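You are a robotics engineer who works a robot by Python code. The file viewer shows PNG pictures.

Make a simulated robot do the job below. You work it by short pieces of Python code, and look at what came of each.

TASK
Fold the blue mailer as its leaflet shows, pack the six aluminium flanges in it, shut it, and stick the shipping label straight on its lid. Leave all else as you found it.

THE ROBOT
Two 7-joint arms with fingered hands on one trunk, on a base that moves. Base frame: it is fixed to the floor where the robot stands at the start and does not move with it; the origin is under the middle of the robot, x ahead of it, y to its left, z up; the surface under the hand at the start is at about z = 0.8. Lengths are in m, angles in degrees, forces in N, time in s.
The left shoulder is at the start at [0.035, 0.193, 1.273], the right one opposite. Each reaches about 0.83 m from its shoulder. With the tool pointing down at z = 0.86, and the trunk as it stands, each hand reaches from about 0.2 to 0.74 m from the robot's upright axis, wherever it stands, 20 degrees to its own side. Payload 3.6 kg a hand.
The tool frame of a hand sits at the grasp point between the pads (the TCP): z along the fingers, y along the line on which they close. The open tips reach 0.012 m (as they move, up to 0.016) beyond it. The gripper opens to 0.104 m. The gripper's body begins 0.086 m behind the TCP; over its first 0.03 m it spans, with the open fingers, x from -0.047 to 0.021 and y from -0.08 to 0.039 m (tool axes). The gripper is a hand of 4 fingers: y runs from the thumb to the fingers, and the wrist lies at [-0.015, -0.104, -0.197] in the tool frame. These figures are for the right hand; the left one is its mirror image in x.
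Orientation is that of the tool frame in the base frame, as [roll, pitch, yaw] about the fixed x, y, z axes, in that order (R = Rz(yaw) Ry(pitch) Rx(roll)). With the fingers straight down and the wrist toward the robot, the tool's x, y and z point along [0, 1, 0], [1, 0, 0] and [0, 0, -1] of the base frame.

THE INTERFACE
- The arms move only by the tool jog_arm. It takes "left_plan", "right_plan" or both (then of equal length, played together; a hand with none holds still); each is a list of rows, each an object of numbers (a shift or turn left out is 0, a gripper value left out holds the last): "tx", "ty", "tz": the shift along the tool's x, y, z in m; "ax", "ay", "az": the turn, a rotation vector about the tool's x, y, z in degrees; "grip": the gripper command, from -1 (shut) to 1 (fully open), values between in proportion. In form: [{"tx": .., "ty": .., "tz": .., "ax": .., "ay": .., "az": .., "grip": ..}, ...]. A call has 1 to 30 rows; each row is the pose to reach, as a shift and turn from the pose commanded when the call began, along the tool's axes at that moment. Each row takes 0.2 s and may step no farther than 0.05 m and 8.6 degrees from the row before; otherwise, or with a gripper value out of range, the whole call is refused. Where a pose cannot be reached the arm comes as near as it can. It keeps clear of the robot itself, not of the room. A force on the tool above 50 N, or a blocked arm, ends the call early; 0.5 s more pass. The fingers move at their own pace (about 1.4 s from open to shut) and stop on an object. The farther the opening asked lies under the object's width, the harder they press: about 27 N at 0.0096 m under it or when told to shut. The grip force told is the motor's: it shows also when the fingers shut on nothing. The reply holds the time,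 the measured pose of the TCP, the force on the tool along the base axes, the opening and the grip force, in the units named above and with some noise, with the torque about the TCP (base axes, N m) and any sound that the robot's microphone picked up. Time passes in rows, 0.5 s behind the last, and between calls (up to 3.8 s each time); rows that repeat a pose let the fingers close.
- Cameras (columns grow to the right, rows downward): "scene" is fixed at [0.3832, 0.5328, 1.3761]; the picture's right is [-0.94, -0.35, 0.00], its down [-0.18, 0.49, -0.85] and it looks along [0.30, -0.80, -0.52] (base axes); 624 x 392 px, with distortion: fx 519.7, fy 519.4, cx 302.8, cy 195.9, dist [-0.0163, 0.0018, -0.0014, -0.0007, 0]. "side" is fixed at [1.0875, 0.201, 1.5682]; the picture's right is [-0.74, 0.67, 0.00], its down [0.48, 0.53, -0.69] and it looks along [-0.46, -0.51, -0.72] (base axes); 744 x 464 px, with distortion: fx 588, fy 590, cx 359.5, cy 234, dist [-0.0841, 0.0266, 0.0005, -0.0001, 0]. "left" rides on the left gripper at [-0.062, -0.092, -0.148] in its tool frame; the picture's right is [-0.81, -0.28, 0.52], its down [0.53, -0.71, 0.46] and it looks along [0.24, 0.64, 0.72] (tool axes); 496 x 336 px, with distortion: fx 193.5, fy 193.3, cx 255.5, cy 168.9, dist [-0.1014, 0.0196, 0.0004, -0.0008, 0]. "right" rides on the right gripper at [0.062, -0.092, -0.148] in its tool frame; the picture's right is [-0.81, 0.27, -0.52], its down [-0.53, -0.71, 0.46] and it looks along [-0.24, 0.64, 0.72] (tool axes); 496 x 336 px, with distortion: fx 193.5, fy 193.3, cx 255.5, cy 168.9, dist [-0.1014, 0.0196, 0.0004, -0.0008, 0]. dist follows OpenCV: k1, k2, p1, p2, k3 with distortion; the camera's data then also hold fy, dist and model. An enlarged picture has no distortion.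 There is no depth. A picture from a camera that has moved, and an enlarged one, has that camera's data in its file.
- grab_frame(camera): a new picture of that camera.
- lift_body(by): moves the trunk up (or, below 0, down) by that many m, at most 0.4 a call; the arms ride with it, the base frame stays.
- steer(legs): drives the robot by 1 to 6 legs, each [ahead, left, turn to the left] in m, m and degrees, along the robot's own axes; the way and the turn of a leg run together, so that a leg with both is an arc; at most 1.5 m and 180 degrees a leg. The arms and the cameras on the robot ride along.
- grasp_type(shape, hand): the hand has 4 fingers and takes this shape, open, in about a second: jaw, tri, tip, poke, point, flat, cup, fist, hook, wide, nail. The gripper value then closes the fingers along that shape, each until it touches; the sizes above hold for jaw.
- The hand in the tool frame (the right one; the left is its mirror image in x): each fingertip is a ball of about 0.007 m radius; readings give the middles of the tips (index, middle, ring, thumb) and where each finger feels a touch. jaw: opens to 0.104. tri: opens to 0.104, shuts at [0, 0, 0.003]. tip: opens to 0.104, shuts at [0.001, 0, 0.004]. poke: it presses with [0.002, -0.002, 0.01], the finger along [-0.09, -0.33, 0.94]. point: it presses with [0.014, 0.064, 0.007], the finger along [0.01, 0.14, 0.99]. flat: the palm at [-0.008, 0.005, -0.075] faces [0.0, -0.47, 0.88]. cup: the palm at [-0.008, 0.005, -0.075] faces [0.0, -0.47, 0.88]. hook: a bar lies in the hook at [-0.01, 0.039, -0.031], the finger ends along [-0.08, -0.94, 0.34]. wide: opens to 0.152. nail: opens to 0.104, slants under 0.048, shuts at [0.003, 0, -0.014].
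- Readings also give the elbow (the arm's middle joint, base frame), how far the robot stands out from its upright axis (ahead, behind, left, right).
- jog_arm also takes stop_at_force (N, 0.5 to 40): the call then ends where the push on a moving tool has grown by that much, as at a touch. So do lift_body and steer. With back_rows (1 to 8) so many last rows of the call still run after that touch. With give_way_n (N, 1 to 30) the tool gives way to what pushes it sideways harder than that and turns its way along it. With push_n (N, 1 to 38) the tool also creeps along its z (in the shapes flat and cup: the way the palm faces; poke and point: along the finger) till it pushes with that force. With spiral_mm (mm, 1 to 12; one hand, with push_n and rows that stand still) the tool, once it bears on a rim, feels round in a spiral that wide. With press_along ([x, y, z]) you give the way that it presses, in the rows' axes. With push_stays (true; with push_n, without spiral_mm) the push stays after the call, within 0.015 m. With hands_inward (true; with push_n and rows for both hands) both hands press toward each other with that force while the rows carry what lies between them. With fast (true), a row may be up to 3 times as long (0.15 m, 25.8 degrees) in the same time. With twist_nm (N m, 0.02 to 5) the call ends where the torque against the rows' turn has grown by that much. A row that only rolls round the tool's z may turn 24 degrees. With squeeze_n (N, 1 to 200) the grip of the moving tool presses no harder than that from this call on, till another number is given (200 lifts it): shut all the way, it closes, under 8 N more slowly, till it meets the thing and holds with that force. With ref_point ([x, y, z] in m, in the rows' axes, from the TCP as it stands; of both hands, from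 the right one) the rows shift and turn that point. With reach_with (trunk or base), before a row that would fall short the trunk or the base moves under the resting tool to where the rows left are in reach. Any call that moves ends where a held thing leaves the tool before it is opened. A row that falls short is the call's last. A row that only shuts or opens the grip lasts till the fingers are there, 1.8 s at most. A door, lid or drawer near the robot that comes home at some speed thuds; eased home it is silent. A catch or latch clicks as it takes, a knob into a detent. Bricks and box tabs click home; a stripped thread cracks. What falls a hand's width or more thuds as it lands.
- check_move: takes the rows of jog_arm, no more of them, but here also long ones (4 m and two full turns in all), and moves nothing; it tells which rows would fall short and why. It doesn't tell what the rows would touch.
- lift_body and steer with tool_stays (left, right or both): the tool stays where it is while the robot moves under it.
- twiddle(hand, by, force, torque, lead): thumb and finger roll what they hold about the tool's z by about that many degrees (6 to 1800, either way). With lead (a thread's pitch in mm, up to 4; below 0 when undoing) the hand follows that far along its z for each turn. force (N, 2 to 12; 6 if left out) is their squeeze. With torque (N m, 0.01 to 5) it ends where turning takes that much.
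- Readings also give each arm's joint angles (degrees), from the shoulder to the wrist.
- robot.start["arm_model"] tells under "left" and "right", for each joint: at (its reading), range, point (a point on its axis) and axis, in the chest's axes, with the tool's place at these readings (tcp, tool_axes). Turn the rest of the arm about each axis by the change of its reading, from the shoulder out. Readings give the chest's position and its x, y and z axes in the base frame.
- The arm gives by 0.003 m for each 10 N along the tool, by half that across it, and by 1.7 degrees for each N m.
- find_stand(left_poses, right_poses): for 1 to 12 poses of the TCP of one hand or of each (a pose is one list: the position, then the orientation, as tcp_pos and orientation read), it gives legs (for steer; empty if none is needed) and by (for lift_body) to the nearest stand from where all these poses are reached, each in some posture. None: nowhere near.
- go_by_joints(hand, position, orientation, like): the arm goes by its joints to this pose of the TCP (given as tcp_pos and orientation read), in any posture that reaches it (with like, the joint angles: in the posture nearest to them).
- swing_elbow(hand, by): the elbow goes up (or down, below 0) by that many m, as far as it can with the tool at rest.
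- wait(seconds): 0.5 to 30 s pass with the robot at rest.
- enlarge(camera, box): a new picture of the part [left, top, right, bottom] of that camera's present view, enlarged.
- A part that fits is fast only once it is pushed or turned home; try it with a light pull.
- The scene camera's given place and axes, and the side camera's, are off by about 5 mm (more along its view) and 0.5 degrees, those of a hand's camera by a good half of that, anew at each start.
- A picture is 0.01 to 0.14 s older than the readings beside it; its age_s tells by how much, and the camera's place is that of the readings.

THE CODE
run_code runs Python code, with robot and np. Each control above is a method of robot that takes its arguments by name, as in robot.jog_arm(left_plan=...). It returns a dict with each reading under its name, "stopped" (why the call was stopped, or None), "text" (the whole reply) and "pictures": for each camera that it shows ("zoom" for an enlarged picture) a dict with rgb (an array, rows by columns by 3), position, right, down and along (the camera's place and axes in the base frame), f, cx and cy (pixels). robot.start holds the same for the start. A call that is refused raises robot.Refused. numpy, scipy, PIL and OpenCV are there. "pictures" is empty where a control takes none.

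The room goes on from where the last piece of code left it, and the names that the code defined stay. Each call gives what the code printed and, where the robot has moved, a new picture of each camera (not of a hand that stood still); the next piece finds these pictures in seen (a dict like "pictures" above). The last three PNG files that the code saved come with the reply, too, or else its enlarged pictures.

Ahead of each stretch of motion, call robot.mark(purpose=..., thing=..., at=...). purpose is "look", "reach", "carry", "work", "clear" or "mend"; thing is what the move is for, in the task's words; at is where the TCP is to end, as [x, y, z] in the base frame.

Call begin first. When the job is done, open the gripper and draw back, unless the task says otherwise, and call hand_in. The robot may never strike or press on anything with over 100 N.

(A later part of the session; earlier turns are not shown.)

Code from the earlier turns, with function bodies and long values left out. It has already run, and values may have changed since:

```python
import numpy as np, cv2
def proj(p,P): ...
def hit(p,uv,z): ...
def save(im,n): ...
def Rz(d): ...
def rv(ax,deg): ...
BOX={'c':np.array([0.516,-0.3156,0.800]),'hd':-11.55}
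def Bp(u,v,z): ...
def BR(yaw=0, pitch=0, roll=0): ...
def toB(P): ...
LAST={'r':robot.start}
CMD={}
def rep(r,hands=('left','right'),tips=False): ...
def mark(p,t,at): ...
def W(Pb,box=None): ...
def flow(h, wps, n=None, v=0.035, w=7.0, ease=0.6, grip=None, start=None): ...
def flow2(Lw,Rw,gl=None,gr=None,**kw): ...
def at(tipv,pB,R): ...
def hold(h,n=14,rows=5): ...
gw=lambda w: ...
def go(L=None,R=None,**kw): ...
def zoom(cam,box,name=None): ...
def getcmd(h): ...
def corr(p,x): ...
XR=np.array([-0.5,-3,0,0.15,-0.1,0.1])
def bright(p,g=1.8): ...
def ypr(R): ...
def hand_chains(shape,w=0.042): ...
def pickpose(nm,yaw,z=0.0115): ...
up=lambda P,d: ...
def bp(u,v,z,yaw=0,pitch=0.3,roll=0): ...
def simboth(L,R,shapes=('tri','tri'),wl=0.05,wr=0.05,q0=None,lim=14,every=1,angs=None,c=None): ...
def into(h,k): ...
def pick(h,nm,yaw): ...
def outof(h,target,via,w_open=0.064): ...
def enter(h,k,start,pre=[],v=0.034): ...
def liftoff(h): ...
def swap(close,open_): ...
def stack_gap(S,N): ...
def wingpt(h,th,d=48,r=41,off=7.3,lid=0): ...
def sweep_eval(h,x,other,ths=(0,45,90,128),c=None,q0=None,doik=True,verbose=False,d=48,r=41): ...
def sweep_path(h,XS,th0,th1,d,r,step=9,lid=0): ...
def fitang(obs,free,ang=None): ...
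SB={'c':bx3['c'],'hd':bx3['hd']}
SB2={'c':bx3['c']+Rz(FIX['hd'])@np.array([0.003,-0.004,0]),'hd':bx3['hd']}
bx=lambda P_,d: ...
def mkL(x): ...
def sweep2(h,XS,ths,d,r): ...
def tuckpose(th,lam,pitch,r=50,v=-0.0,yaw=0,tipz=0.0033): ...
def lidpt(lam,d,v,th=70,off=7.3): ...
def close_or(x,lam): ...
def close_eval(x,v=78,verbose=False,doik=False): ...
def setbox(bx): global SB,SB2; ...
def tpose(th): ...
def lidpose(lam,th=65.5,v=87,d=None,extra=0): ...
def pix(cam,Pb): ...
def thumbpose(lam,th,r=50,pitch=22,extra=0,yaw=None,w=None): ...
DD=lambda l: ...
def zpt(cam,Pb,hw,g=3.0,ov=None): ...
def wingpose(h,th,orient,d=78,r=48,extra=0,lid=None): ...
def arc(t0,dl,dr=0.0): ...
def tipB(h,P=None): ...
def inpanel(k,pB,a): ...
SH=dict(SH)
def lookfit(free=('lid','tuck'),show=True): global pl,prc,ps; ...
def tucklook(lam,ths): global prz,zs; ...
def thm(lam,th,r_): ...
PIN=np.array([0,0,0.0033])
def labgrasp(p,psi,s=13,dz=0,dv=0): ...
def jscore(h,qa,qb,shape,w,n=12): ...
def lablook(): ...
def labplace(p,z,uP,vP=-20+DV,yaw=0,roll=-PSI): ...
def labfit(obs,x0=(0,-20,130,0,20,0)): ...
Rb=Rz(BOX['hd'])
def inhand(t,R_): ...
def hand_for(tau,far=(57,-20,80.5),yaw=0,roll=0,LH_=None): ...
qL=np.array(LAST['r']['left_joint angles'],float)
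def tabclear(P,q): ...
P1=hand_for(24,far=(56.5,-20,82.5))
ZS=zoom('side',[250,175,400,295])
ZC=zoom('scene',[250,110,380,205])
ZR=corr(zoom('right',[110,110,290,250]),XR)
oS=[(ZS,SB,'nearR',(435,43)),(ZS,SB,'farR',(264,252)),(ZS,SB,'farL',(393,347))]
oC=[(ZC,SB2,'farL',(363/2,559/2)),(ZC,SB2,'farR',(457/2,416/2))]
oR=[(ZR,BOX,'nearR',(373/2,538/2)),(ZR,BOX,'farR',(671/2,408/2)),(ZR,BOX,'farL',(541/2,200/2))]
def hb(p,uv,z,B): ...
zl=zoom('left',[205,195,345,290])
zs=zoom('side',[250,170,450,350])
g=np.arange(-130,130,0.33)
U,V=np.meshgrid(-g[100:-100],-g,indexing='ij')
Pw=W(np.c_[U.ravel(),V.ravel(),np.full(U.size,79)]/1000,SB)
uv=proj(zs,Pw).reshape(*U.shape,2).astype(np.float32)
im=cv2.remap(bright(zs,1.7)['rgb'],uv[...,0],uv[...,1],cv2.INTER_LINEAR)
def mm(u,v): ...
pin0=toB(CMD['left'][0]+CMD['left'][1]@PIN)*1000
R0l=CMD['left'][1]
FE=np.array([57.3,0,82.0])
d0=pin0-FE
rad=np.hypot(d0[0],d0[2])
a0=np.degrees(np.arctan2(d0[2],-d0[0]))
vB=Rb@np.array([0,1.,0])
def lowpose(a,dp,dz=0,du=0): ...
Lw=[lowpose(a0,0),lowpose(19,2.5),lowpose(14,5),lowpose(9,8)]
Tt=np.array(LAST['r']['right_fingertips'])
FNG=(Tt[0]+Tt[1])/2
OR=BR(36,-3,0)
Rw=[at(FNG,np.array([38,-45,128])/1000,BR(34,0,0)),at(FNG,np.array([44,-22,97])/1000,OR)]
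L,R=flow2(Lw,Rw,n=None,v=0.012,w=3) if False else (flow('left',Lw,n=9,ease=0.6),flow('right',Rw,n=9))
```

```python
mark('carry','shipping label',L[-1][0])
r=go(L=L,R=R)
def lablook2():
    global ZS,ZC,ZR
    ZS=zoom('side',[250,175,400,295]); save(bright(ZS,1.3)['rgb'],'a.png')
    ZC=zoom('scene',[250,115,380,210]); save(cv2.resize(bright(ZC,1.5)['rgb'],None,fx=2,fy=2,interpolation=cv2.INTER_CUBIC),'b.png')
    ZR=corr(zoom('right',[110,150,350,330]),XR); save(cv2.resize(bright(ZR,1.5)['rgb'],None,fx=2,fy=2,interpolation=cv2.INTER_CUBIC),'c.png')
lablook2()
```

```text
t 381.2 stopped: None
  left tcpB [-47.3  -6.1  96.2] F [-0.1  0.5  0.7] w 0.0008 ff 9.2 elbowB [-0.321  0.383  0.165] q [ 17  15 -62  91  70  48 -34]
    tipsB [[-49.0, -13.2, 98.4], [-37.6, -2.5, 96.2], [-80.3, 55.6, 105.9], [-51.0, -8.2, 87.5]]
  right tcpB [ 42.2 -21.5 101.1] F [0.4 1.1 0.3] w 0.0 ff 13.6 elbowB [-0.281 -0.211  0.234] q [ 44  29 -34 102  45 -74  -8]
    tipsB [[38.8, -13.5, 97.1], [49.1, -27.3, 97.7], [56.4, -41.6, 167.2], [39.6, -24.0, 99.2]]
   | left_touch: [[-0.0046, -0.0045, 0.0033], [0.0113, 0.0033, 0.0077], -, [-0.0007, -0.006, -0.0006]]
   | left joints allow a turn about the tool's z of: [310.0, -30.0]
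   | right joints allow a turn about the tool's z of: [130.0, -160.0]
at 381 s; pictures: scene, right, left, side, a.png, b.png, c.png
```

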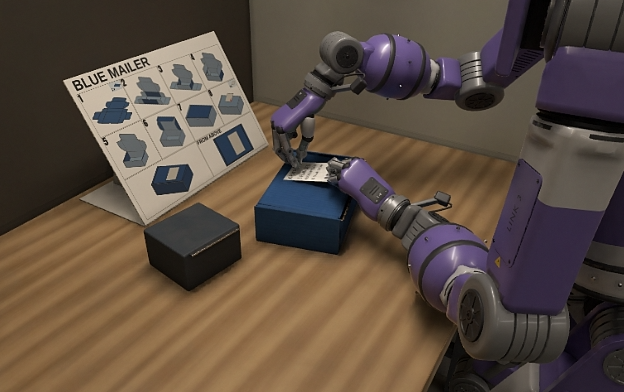

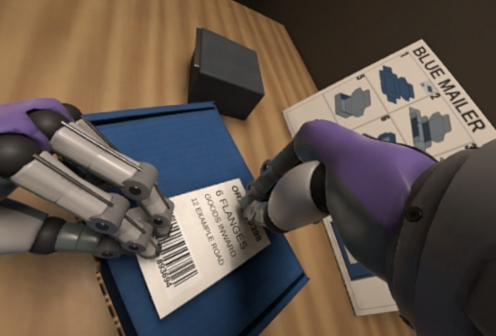

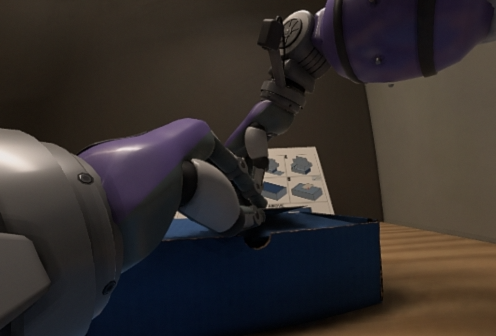

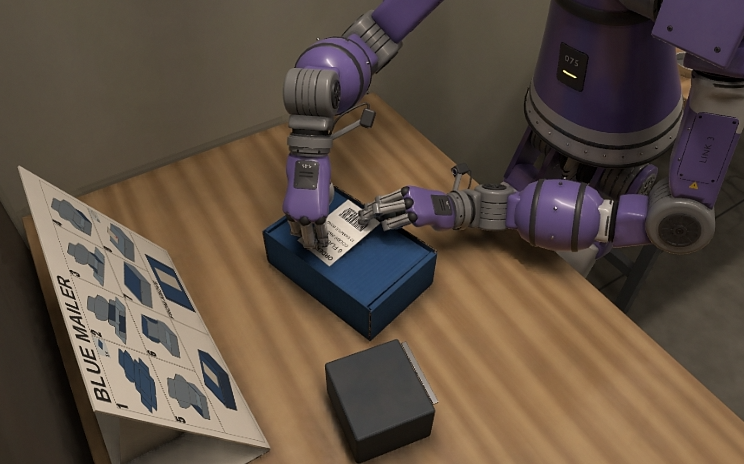

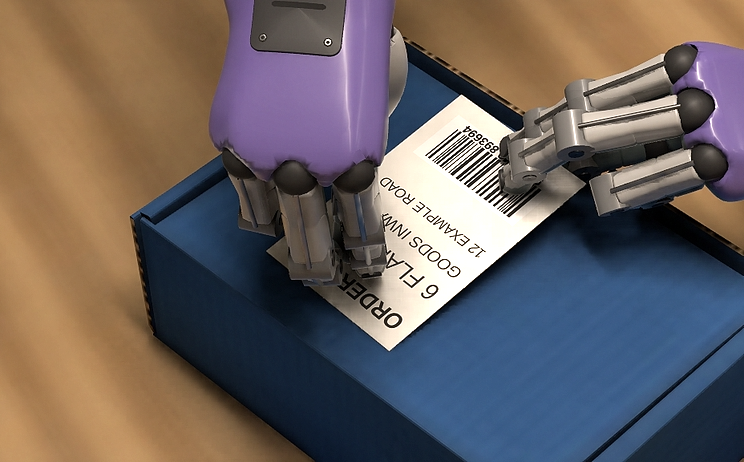

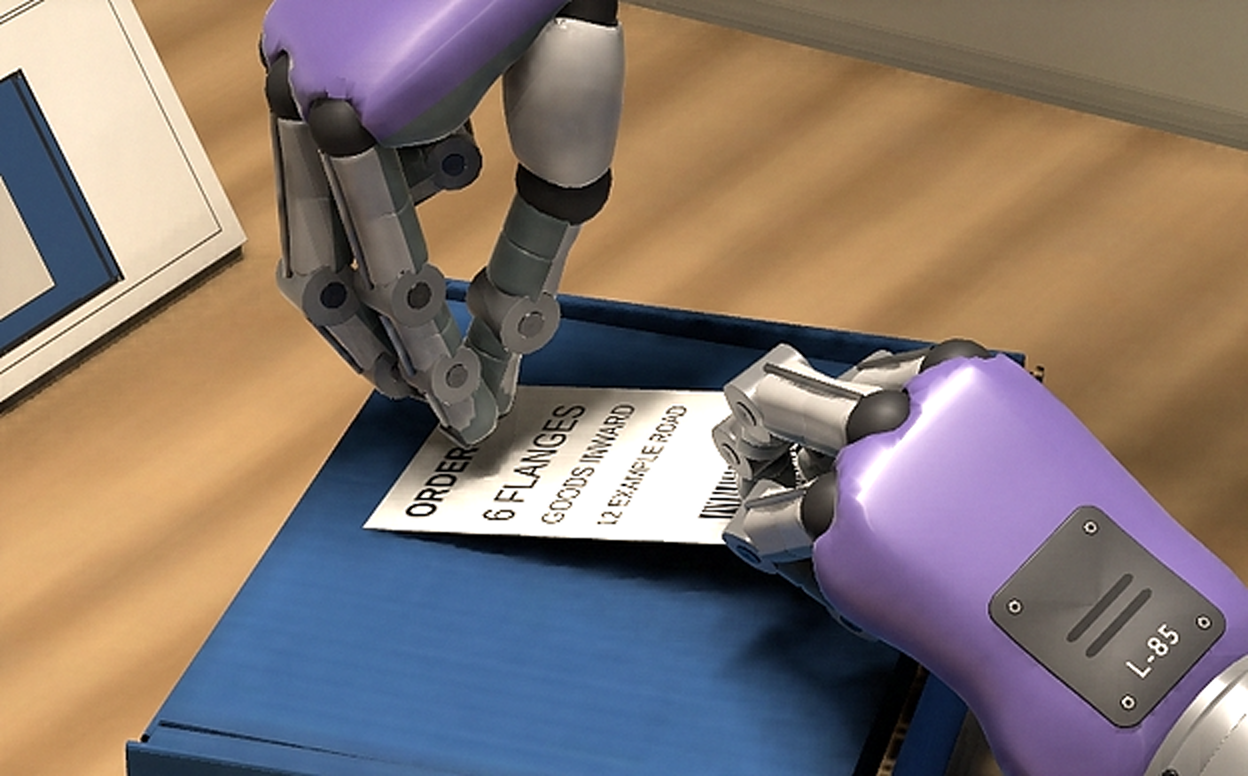

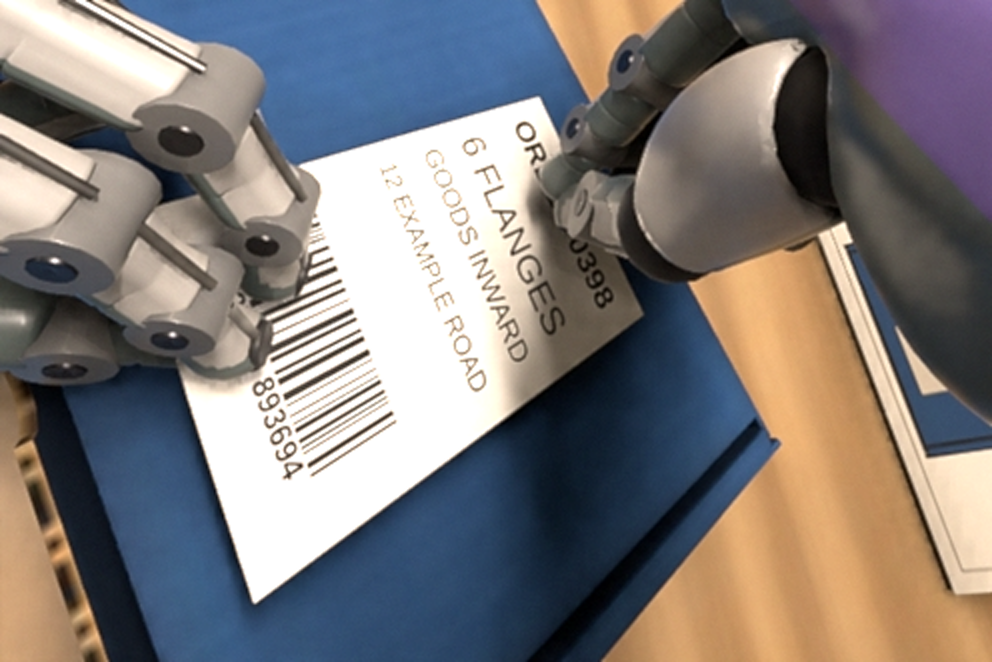

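```python
oS=[(ZS,SB,'nearR',(460,95)),(ZS,SB,'farR',(267,251)),(ZS,SB,'farL',(389,350)),(ZS,SB,'nearL',(586,183))]
oC=[(ZC,SB2,'farL',(362/2,526/2))]
oR=[(ZR,BOX,'nearR',(254/2,604/2)),(ZR,BOX,'farR',(643/2,314/2)),(ZR,BOX,'farL',(541/2,97/2))]
x0=(0,-20,88,0,8,0)
labfit(oS+oC,x0); labfit(oS+oR,x0); LT,LR=labfit(oS+oC+oR,x0)
print('side back edge',hb(ZS,(152,225),79,SB),hb(ZS,(470,461),79,SB), 'far',hb(ZS,(267,251),79,SB),hb(ZS,(389,350),79,SB))
```

```text
label centre [  0.9 -20.2  87. ] yaw,pitch,roll [-2.5  7.4  0.1] res mm [ 0.3  0.1 -0.4 -0.1  0.2 -0.5 -0.1 -0.2 -0.4  0.5]
    {'nearL': [-53.9, 20.2, 94.5], 'nearR': [-57.2, -55.7, 94.4], 'farR': [55.7, -60.6, 79.6], 'farL': [59.0, 15.3, 79.7]}
label centre [ -2.4 -23.2  83.4] yaw,pitch,roll [-2.3  6.3  0.1] res mm [ 0.4  0.5  0.1 -1.5  0.5 -2.2 -0.3 -0.2  1.8 -1.9 -1.   0.3 -1.4  1.5]
    {'nearL': [-57.5, 17.0, 89.7], 'nearR': [-60.6, -58.9, 89.6], 'farR': [52.6, -63.5, 77.0], 'farL': [55.7, 12.4, 77.1]}
label centre [ -1.9 -23.   84.1] yaw,pitch,roll [-2.6  6.5  0.7] res mm [ 0.5  0.5 -0.1 -1.4 -0.1 -2.4 -0.4 -0.5  3.   0.9  2.1 -2.8 -0.8  0.1 -0.4  1. ]
    {'nearL': [-56.7, 17.5, 91.0], 'nearR': [-60.3, -58.4, 90.1], 'farR': [52.9, -63.6, 77.1], 'farL': [56.4, 12.4, 78.0]}
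side back edge [  77.9 -107.5   79. ] [77.8 77.7 79. ] far [ 55.1 -60.8  79. ] [59.1 15.2 79. ]
at 381 s; pictures: none, as the robot has not moved
```

```python
cW=Bp(0.004,-0.020,0.087); Rc=Rz(2.9); C0=CMD['left']
P2=(cW+Rc@(C0[0]-cW)+Rb@np.array([0,0.0004,0]),Rc@C0[1])
L=flow('left',[P2],n=3)
mark('carry','shipping label',P2[0])
r=go(L=L)
lablook2()
```

```text
t 382.2 stopped: None
  left tcpB [-47.8  -9.2  95.2] F [0.5 0.3 1.1] w 0.0002 ff 8.9 elbowB [-0.324  0.374  0.161] q [ 17  13 -63  90  71  51 -37]
    tipsB [[-50.2, -17.3, 98.3], [-36.4, -4.8, 94.7], [-83.6, 50.9, 104.7], [-50.7, -11.6, 86.3]]
   | left_touch: [[-0.0051, -0.0054, 0.004], [0.0112, 0.0043, 0.0086], -, [-0.0009, -0.0053, 0.0002]]
   | left joints allow a turn about the tool's z of: [310.0, -20.0]
at 382 s; pictures: scene, side, a.png, b.png, c.png
```

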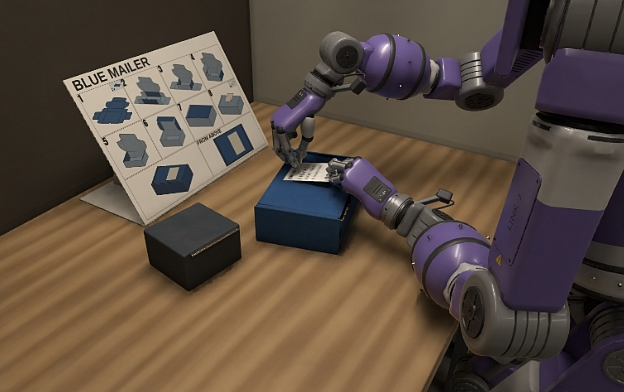

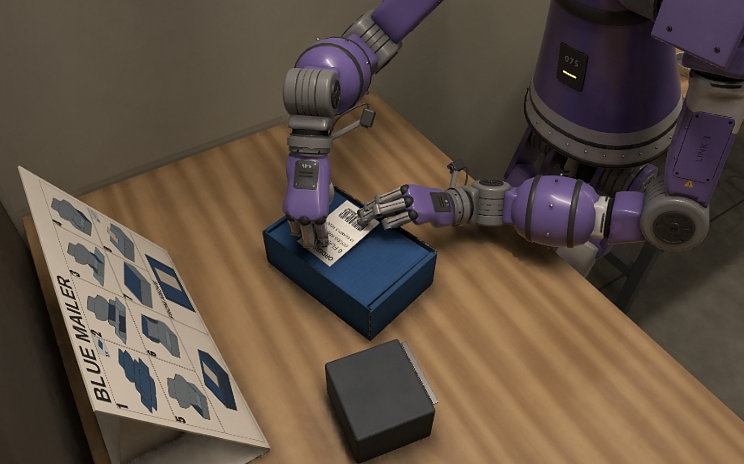

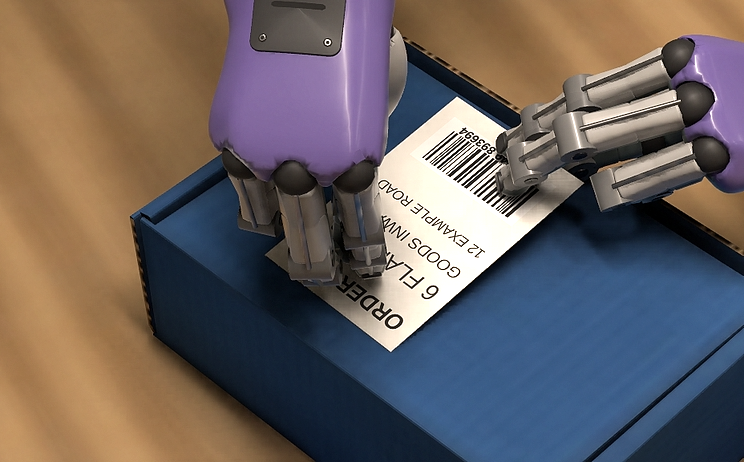

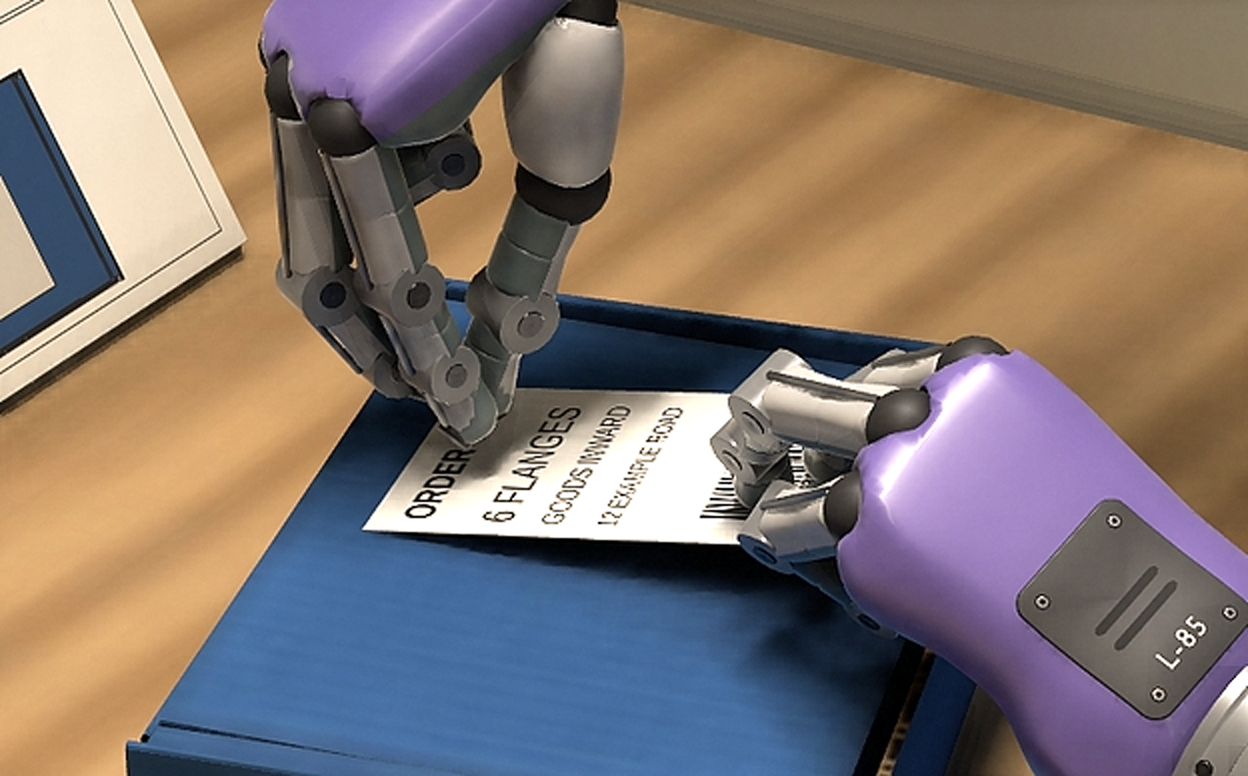

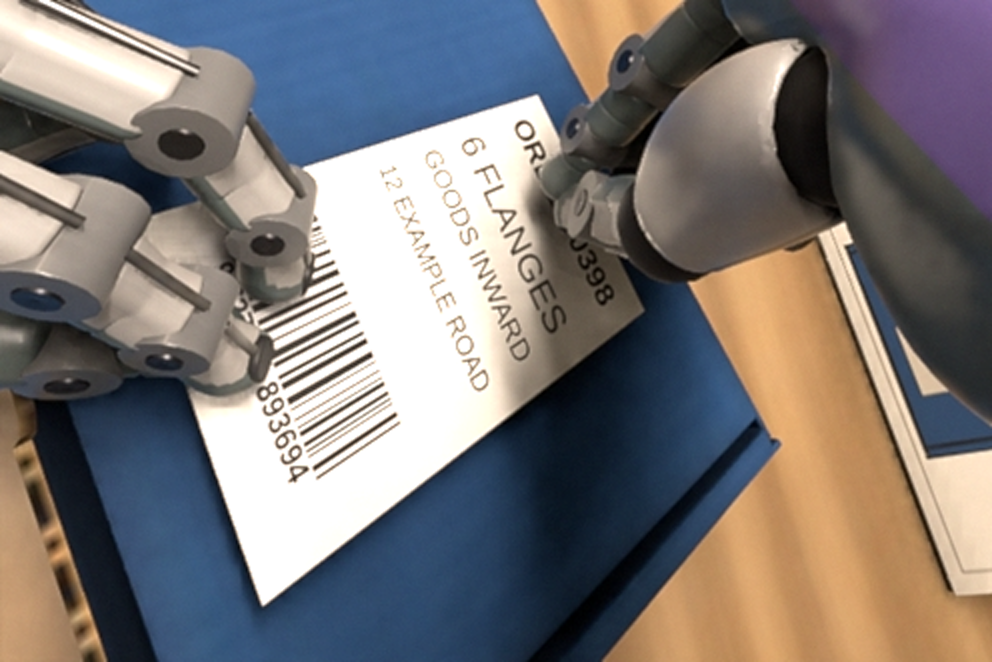

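```python
oS=[(ZS,SB,'nearR',(457,96)),(ZS,SB,'farR',(264,253)),(ZS,SB,'farL',(390,352)),(ZS,SB,'nearL',(583,183))]
oC=[(ZC,SB2,'farL',(361/2,528/2))]
LT,LR=labfit(oS+oC,x0)
print('far',hb(ZS,(264,253),79,SB),hb(ZS,(390,352),79,SB))
print('right cam far',hb(ZR,(645/2,312/2),79,BOX),hb(ZR,(539/2,95/2),79,BOX),'back edge',hb(ZR,(538/2,0),79,BOX),hb(ZR,(756/2,420/2),79,BOX))
```

```text
label centre [  1.6 -20.6  86.6] yaw,pitch,roll [-1.7  7.2 -0.3] res mm [-0.2  0.1  0.1 -0.1 -0.2 -0.7  0.1 -0.  -0.5  0.6]
    {'nearL': [-53.8, 19.0, 93.6], 'nearR': [-56.0, -56.9, 94.0], 'farR': [57.0, -60.3, 79.6], 'farL': [59.3, 15.6, 79.2]}
far [ 56.8 -60.9  79. ] [59.6 16.2 79. ]
right cam far [ 53.6 -63.4  79. ] [56.7 14.  79. ] back edge [75.9 47.1 79. ] [  71.9 -111.    79. ]
at 382 s; pictures: none, as the robot has not moved
```

```python
cW=Bp(0.022,-0.020,0.087); Rc=Rz(2.0); C0=CMD['left']
P3=(cW+Rc@(C0[0]-cW),Rc@C0[1])
L=flow('left',[P3],n=3); R=flow('right',[at(FNG,np.array([44,-22,92])/1000,OR)],n=3)
mark('reach','shipping label',R[-1][0])
r=go(L=L,R=R)
ZS=zoom('side',[250,175,400,295]); save(bright(ZS,1.3)['rgb'],'d.png')
mark('work','shipping label',R[-1][0]-np.array([0,0,0.003]))
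r=hold('right',4,4); rep(r,tips=True)
lablook2()
```

```text
t 383.0 stopped: None
  left tcpB [-49.2 -10.2  95.2] F [-0.2 -0.2  1.9] w 0.0002 ff 9.1 elbowB [-0.33   0.366  0.162] q [ 16  12 -62  89  71  53 -38]
    tipsB [[-51.3, -18.4, 98.3], [-38.7, -5.6, 96.1], [-87.0, 48.6, 104.7], [-51.8, -13.6, 86.4]]
  right tcpB [ 42.6 -21.9  95.8] F [-0.1 -0.6 -0.2] w 0.0 ff 13.9 elbowB [-0.282 -0.209  0.234] q [ 44  29 -34 102  45 -73  -8]
    tipsB [[39.2, -14.0, 91.8], [49.4, -27.7, 92.4], [56.6, -42.1, 161.9], [40.0, -24.5, 93.9]]
   | left_touch: [[-0.0052, -0.0056, 0.0042], [0.0102, 0.0029, 0.0083], -, [-0.0022, -0.0047, 0.0001]]
   | left joints allow a turn about the tool's z of: [300.0, -20.0]
   | right joints allow a turn about the tool's z of: [130.0, -160.0]
t 384.1 stopped: None
  right tcpB [ 42.2 -22.   91.1] F [-1.8  0.1  5.7] w 0.0 ff 14.0 elbowB [-0.286 -0.207  0.232] q [ 44  28 -35 101  44 -73  -8]
    tipsB [[38.9, -14.0, 87.1], [49.1, -27.8, 87.7], [56.3, -42.2, 157.2], [39.6, -24.5, 89.2]]
   | left_mean force: [0.41, -0.16, 0.6]
   | left_touch: [[-0.0054, -0.0048, 0.0046], [0.0099, 0.0028, 0.0071], -, [-0.0021, -0.0046, 0.0006]]
   | right_mean force: [-0.29, -0.26, 1.42]
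   | right joints allow a turn about the tool's z of: [130.0, -160.0]
t 384.1 stopped: None
  left tcpB [-49.3 -10.   94.7] F [0.7 0.4 0. ] w 0.0002 ff 9.2 elbowB [-0.33   0.366  0.162] q [ 16  12 -62  89  71  52 -38]
    tipsB [[-51.4, -18.2, 97.8], [-39.8, -5.1, 94.7], [-87.0, 48.8, 104.3], [-52.6, -12.8, 87.5]]
  right tcpB [ 42.2 -22.   91.1] F [-1.8  0.1  5.7] w 0.0 ff 14.0 elbowB [-0.286 -0.207  0.232] q [ 44  28 -35 101  44 -73  -8]
    tipsB [[38.9, -14.0, 87.1], [49.1, -27.8, 87.7], [56.3, -42.2, 157.2], [39.6, -24.5, 89.2]]
   | left_mean force: [0.41, -0.16, 0.6]
   | left_touch: [[-0.0054, -0.0048, 0.0046], [0.0099, 0.0028, 0.0071], -, [-0.0021, -0.0046, 0.0006]]
   | right_mean force: [-0.29, -0.26, 1.42]
   | right joints allow a turn about the tool's z of: [130.0, -160.0]
at 384 s; pictures: scene, right, side, a.png, b.png, c.png
```

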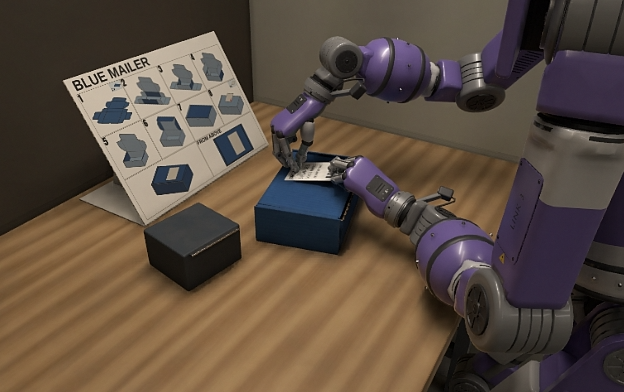

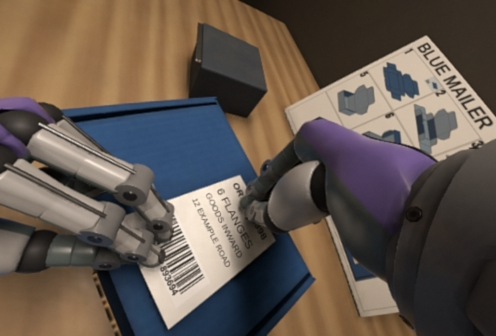

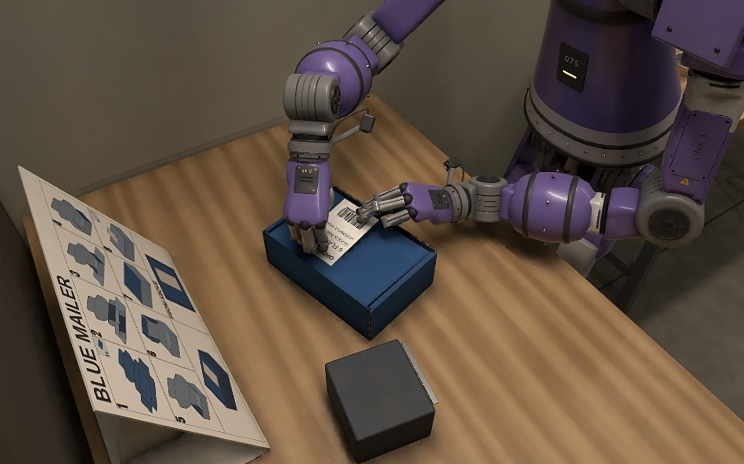

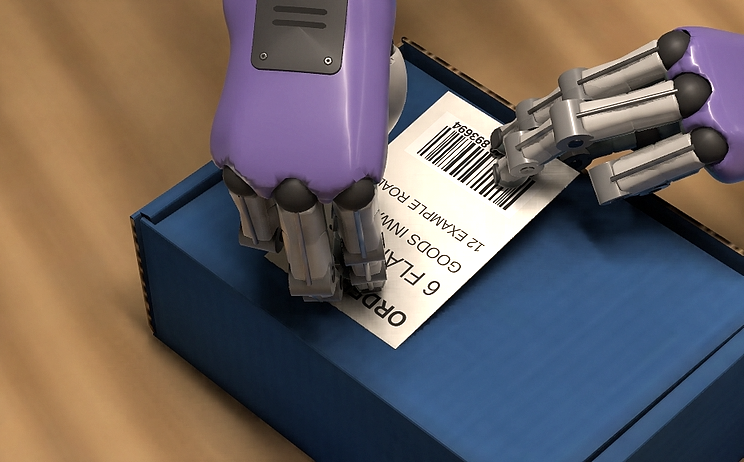

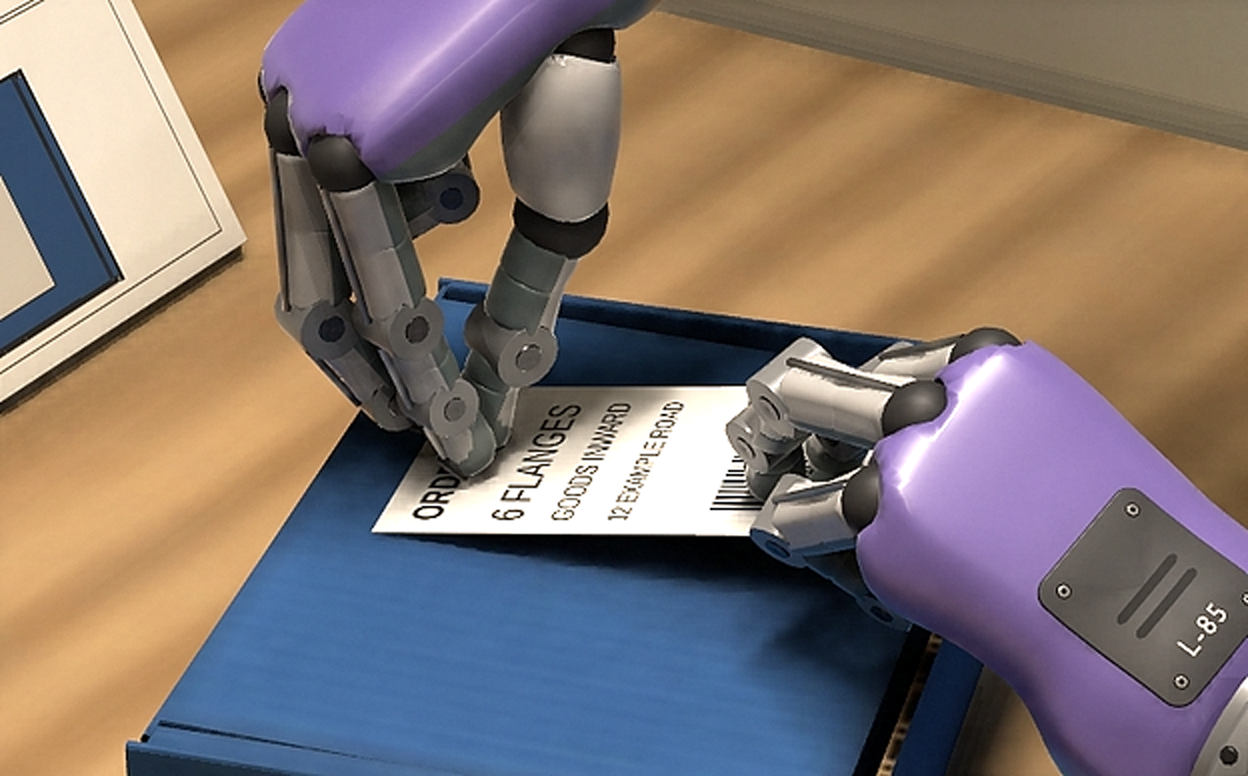

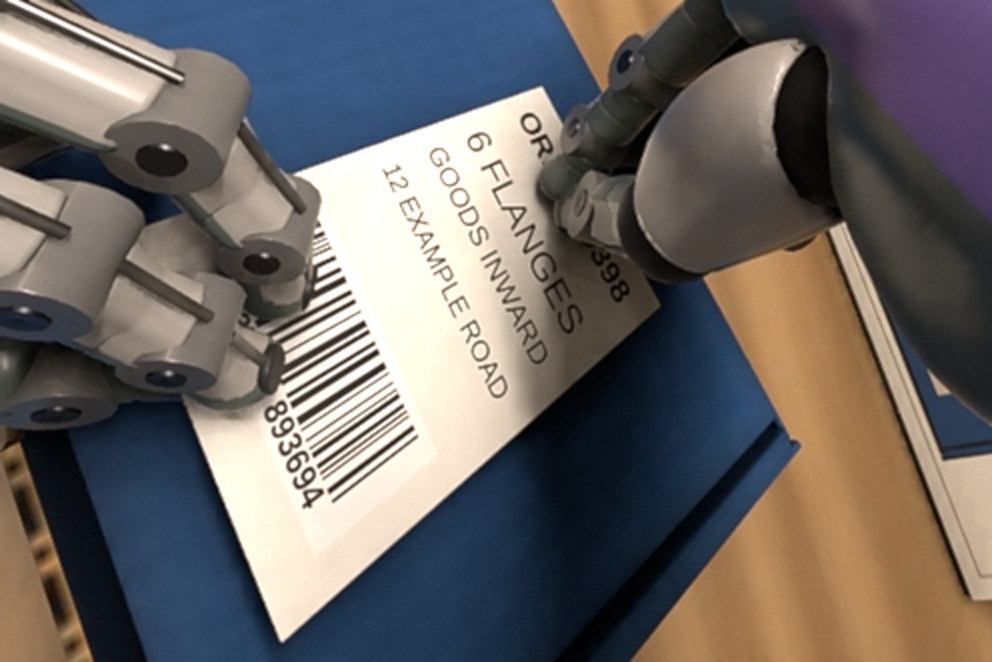

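```python
oS=[(ZS,SB,'nearR',(448,90)),(ZS,SB,'farR',(264,256)),(ZS,SB,'farL',(394,349)),(ZS,SB,'nearL',(580,174))]
oC=[(ZC,SB2,'farL',(371/2,531/2))]
LT,LR=labfit(oS+oC,x0)
print('far',hb(ZS,(264,256),79,SB),hb(ZS,(394,349),79,SB))
print('right cam far',hb(ZR,(661/2,307/2),79,BOX),hb(ZR,(543/2,86/2),79,BOX),'back edge',hb(ZR,(553/2,0),79,BOX),hb(ZR,(778/2,420/2),79,BOX))
print(getcmd('left'))
C0=CMD['left']; yl=C0[1][:,1]; print(Rb.T@yl)
wo=0.016
o1=(C0[0]+yl*0.007,C0[1])
o2=(o1[0]+Rb@np.array([-0.020,0.004,0.002]),C0[1])
o3=(o1[0]+Rb@np.array([-0.050,0.018,0.008]),C0[1])
qq=simboth([C0,o1,o2,o3],None,shapes=('tri','tri'),wl=[0,wo,wo,wo],wr=0.0,lim=20)
```

```text
label centre [  0.8 -22.7  86.8] yaw,pitch,roll [ 0.5  8.1 -0. ] res mm [ 0.2  0.4 -0.1 -0.4  0.1 -0.5 -0.3 -0.4 -0.6  0.7]
    {'nearL': [-56.0, 14.8, 94.9], 'nearR': [-55.3, -61.2, 94.9], 'farR': [57.6, -60.2, 78.8], 'farL': [56.8, 15.8, 78.8]}
far [ 57.9 -59.6  79. ] [57.4 16.3 79. ]
right cam far [ 55.8 -61.3  79. ] [56.  16.2 79. ] back edge [77.4 43.9 79. ] [  74.6 -109.6   79. ]
[ 1.3091 -0.9369  0.4224]
[0.5648 0.1672 0.8081]
0 hh58 L [-48 -11  95] [ 16  12 -62  89  71  53 -38] e0 elb [-276  317  162] front/thumb2:7 lid/thumb3:7 lid/thumb2:8 
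        R [ 42 -22  89] [ 43  28 -35 101  44 -72  -8] e0 elb [ -81 -221  233] lid/middle2:-1 lid/index2:1 lid/thumb3:2
1 hh49 L [-44 -10 101] [ 16  12 -62  90  72  52 -39] e0 elb [-276  319  162] lid/thumb3:6 front/thumb2:8 lid/thumb2:10 
        R [ 42 -22  89] [ 43  28 -35 101  44 -72  -8] e0 elb [ -81 -221  233] lid/middle2:-1 lid/index2:1 lid/thumb3:2
2 hh68 L [-64  -6 103] [ 14  13 -63  93  71  53 -40] e0 elb [-290  323  163] front/thumb3:8 lid/thumb3:9 tuck/thumb3:10 
        R [ 42 -22  89] [ 43  28 -35 101  44 -72  -8] e0 elb [ -81 -221  233] lid/middle2:-1 lid/index2:1 lid/thumb3:2
3 hh83 L [-94   8 109] [ 10  16 -64  97  70  55 -41] e0 elb [-313  335  166]  
        R [ 42 -22  89] [ 43  28 -35 101  44 -72  -8] e0 elb [ -81 -221  233] lid/middle2:-1 lid/index2:1 lid/thumb3:2
at 384 s; pictures: scene, side
```

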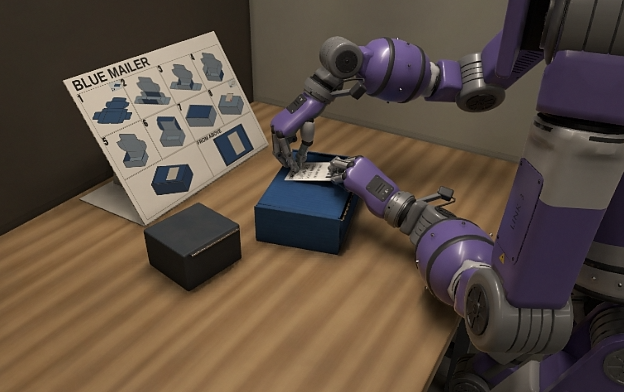

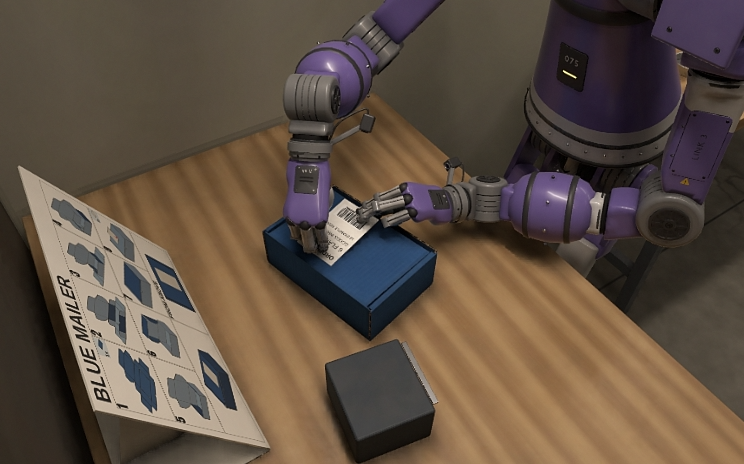

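```python
C0=CMD['left']; go_=gw(0.014)
o1=(C0[0]+yl*0.002,C0[1])
o2=(C0[0]+Rb@np.array([-0.018,0.000,0.004]),C0[1])
o3=(C0[0]+Rb@np.array([-0.050,0.025,0.018]),rv(vB,3)@C0[1])
o4=(C0[0]+Rb@np.array([-0.075,0.12,0.065]),Rz(-10)@rv(vB,8)@C0[1])
La=[(C0[0],C0[1],go_),(o1[0],o1[1],go_)]+flow('left',[o2],n=4,ease=0.0,grip=go_,start=o1)
Lb=flow('left',[o3,o4],n=6,ease=0.4,grip=gw(0.05),start=o2)
Lb=[(x[0],x[1],gw(w_)) for x,w_ in zip(Lb,(0.014,0.02,0.035,0.05,0.06,0.06))]
L=La+Lb
qq=simboth(L,None,shapes=('tri','tri'),wl=[0.014]*7+[0.02,0.035,0.05,0.06,0.06],wr=0.0,lim=20)
```

```text
0 hh53 L [-48 -11  95] [ 16  12 -62  89  71  53 -38] e0 elb [-276  317  162] lid/thumb3:1 front/thumb2:4 lid/thumb2:5 
        R [ 42 -22  89] [ 43  28 -35 101  44 -72  -8] e0 elb [ -81 -221  233] lid/middle2:-1 lid/index2:1 lid/thumb3:2
1 hh52 L [-47 -11  97] [ 16  12 -62  89  71  52 -38] e0 elb [-276  318  162] lid/thumb3:3 front/thumb2:5 lid/thumb2:6 
        R [ 42 -22  89] [ 43  28 -35 101  44 -72  -8] e0 elb [ -81 -221  233] lid/middle2:-1 lid/index2:1 lid/thumb3:2
2 hh56 L [-52 -11  97] [ 15  12 -62  90  71  53 -38] e0 elb [-279  318  162] lid/thumb3:4 front/thumb3:6 front/thumb2:7 
        R [ 42 -22  89] [ 43  28 -35 101  44 -72  -8] e0 elb [ -81 -221  233] lid/middle2:-1 lid/index2:1 lid/thumb3:2
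3 hh61 L [-56 -11  98] [ 15  12 -63  90  71  53 -39] e0 elb [-282  318  162] lid/thumb3:5 front/thumb3:5 front/thumb2:7 
        R [ 42 -22  89] [ 43  28 -35 101  44 -72  -8] e0 elb [ -81 -221  233] lid/middle2:-1 lid/index2:1 lid/thumb3:2
4 hh65 L [-61 -11  99] [ 14  12 -63  91  71  53 -39] e0 elb [-285  318  162] front/thumb3:4 lid/thumb3:5 tuck/thumb3:7 
        R [ 42 -22  89] [ 43  28 -35 101  44 -72  -8] e0 elb [ -81 -221  233] lid/middle2:-1 lid/index2:1 lid/thumb3:2
5 hh69 L [-66 -11  99] [ 14  12 -63  91  70  54 -39] e0 elb [-288  318  162] front/thumb3:4 lid/thumb3:6 tuck/thumb3:8 
        R [ 42 -22  89] [ 43  28 -35 101  44 -72  -8] e0 elb [ -81 -221  233] lid/middle2:-1 lid/index2:1 lid/thumb3:2
6 hh80 L [-83   0 105] [ 11  14 -63  96  71  53 -42] e0 elb [-306  327  164] front/thumb3:13 lid/thumb3:19 tuck/thumb3:19 
        R [ 42 -22  89] [ 43  28 -35 101  44 -72  -8] e0 elb [ -81 -221  233] lid/middle2:-1 lid/index2:1 lid/thumb3:2
7 hh82 L [-99  16 114] [  7  17 -63 103  73  52 -45] e0 elb [-325  343  169]  
        R [ 42 -22  89] [ 43  28 -35 101  44 -72  -8] e0 elb [ -81 -221  233] lid/middle2:-1 lid/index2:1 lid/thumb3:2
8 hh90 L [-111   38  126] [  5  23 -62 110  76  49 -46] e0 elb [-339  373  179]  
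        R [ 42 -22  89] [ 43  28 -35 101  44 -72  -8] e0 elb [ -81 -221  233] lid/middle2:-1 lid/index2:1 lid/thumb3:2
9 hh97 L [-120   63  138] [  3  30 -61 117  79  47 -47] e0 elb [-349  407  194]  
        R [ 42 -22  89] [ 43  28 -35 101  44 -72  -8] e0 elb [ -81 -221  233] lid/middle2:-1 lid/index2:1 lid/thumb3:2
10 hh106 L [-123   88  150] [  1  37 -59 123  82  45 -46] e0 elb [-354  439  213]  
        R [ 42 -22  89] [ 43  28 -35 101  44 -72  -8] e0 elb [ -81 -221  233] lid/middle2:-1 lid/index2:1 lid/thumb3:2
11 hh118 L [-123  109  160] [  1  42 -58 127  84  44 -44] e0 elb [-354  465  231]  
        R [ 42 -22  89] [ 43  28 -35 101  44 -72  -8] e0 elb [ -81 -221  233] lid/middle2:-1 lid/index2:1 lid/thumb3:2
at 384 s; pictures: none, as the robot has not moved
```

```python
o0=(C0[0]+yl*0.003,C0[1]); o1=(C0[0]+yl*0.0045,C0[1])
o2=(C0[0]+Rb@np.array([-0.019,0.000,0.0055]),C0[1])
La=[(o0[0],o0[1],go_),(o1[0],o1[1],go_)]+flow('left',[o2],n=4,ease=0.0,grip=go_,start=o1)
Lb=flow('left',[o3,o4],n=7,ease=0.6,start=o2)
Lb=[(x[0],x[1],gw(w_)) for x,w_ in zip(Lb,(0.014,0.014,0.025,0.04,0.055,0.07,0.08))]
L=La+Lb
mark('clear','shipping label',o4[0])
r=go(L=L); rep(r,tips=True); SH['left']=('tri',0.08)
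lablook2()
```

```text
t 387.4 stopped: None
  left tcpB [-124.2  107.6  161.1] F [0.  0.3 0.2] w 0.0728 ff 0.0 elbowB [-0.341  0.532  0.236] q [  6  45 -64 127  86  48 -45]
    tipsB [[-96.9, 100.2, 195.4], [-87.6, 111.8, 186.3], [-146.3, 164.8, 169.2], [-152.6, 103.7, 127.8]]
   | left joints allow a turn about the tool's z of: [180.0, -20.0]
t 387.4 stopped: None
  left tcpB [-124.2  107.6  161.1] F [0.  0.3 0.2] w 0.0728 ff 0.0 elbowB [-0.341  0.532  0.236] q [  6  45 -64 127  86  48 -45]
    tipsB [[-96.9, 100.2, 195.4], [-87.6, 111.8, 186.3], [-146.3, 164.8, 169.2], [-152.6, 103.7, 127.8]]
  right tcpB [ 42.1 -23.   89.1] F [1.4 0.9 4.7] w 0.0 ff 13.5 elbowB [-0.285 -0.205  0.232] q [ 43  28 -35 101  44 -72  -8]
    tipsB [[38.7, -15.0, 85.1], [48.9, -28.7, 85.7], [56.0, -43.2, 155.2], [39.5, -25.5, 87.2]]
   | left joints allow a turn about the tool's z of: [180.0, -20.0]
at 387 s; pictures: scene, left, side, a.png, b.png, c.png
```

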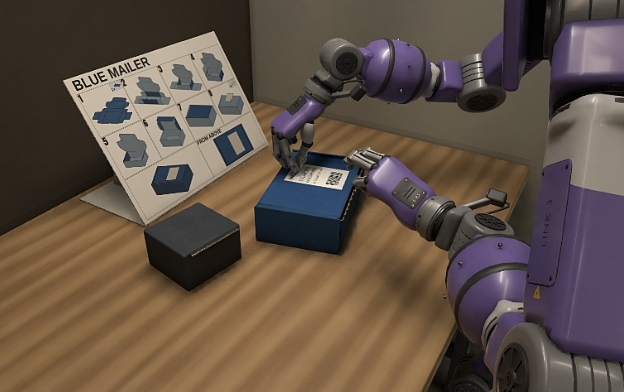

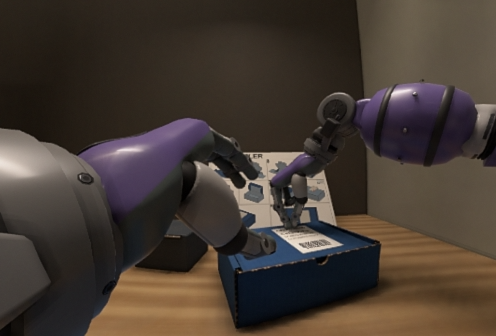

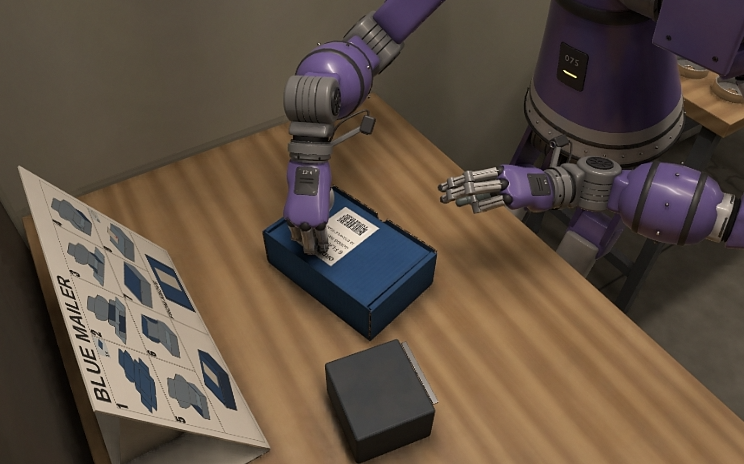

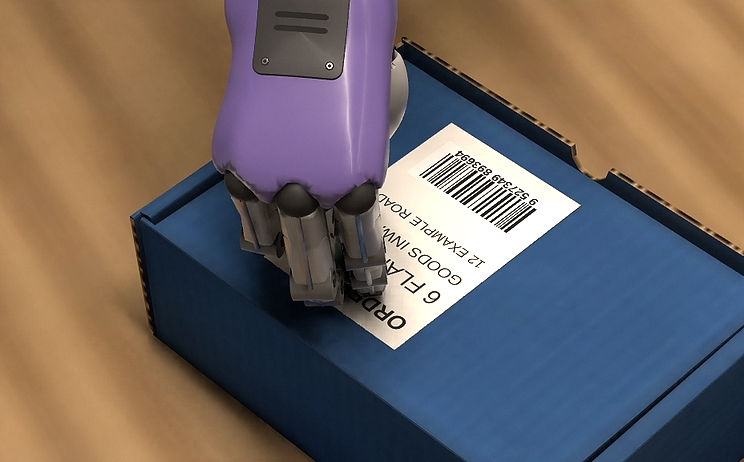

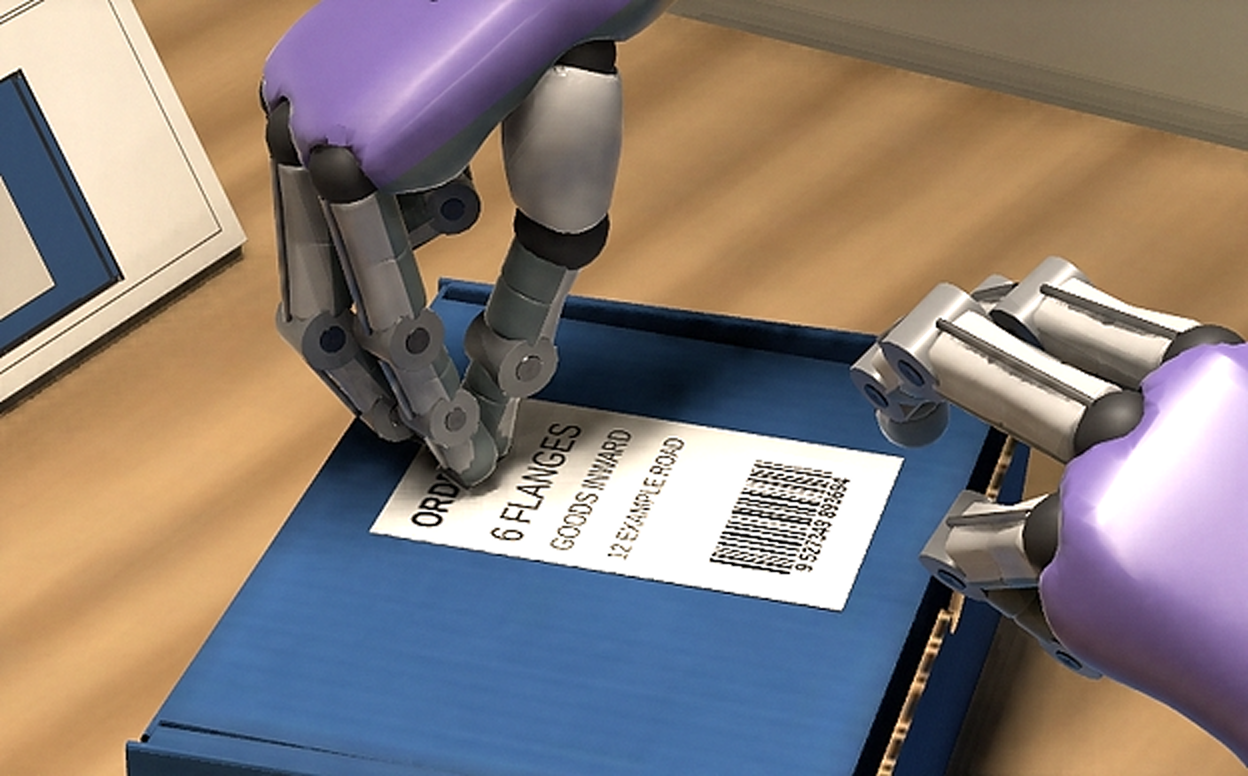

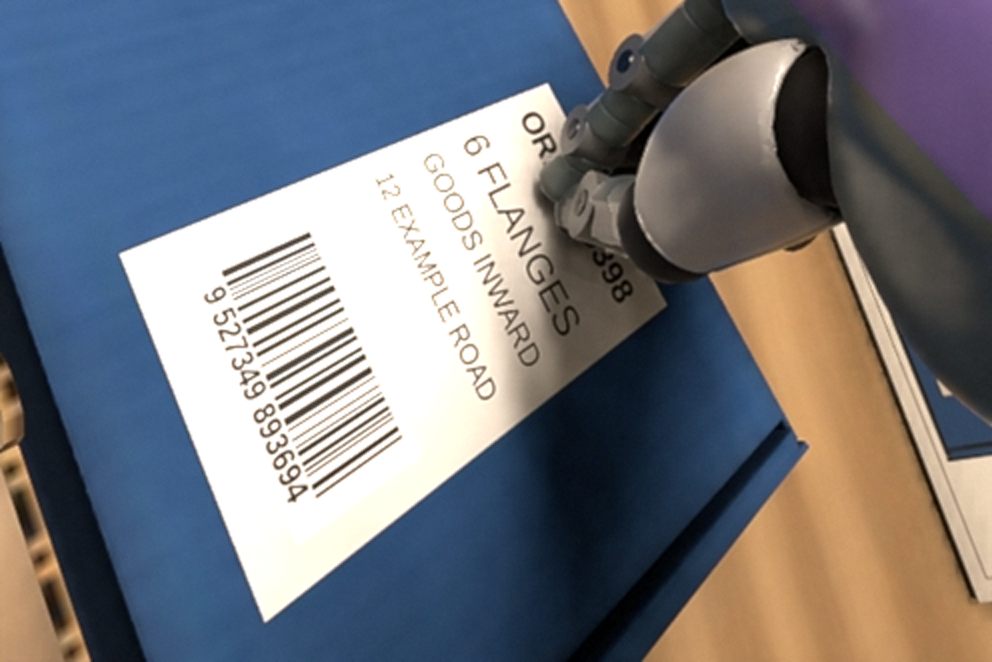

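```python
getcmd('right'); C0=CMD['right']; dn=[float(x) for x in C0[1].T@np.array([0,0,-1.])]
f0=toB(C0[0]+C0[1]@FNG)*1000; print(f0.round(1))
def rub(u,v): return at(FNG,np.array([u,v,f0[2]])/1000,C0[1])
R=[C0]*4+flow('right',[rub(41,-6)],n=3,ease=0.3)
mark('work','shipping label',R[-1][0])
r=go(R=R,push_n=11,press_along=dn); rep(r,['right'],tips=True)
ZS=zoom('side',[250,175,400,295]); save(bright(ZS,1.3)['rgb'],'a.png')
```

```text
[ 43.7 -22.3  83.4]
t 389.2 stopped: None
  right tcpB [40.6 -9.5 88.4] F [ 1.4 -2.4 10.2] w 0.0 ff 14.3 elbowB [-0.28  -0.199  0.23 ] q [ 43  27 -36 102  42 -73  -6]
    tipsB [[36.1, -3.6, 84.8], [46.0, -16.3, 85.8], [54.3, -29.6, 154.6], [38.4, -12.8, 86.2]]
   | right joints allow a turn about the tool's z of: [100.0, -160.0]
t 389.2 stopped: None
  right tcpB [40.6 -9.5 88.4] F [ 1.4 -2.4 10.2] w 0.0 ff 14.3 elbowB [-0.28  -0.199  0.23 ] q [ 43  27 -36 102  42 -73  -6]
    tipsB [[36.1, -3.6, 84.8], [46.0, -16.3, 85.8], [54.3, -29.6, 154.6], [38.4, -12.8, 86.2]]
   | right joints allow a turn about the tool's z of: [100.0, -160.0]
at 389 s; pictures: scene, right, left, side, a.png
```

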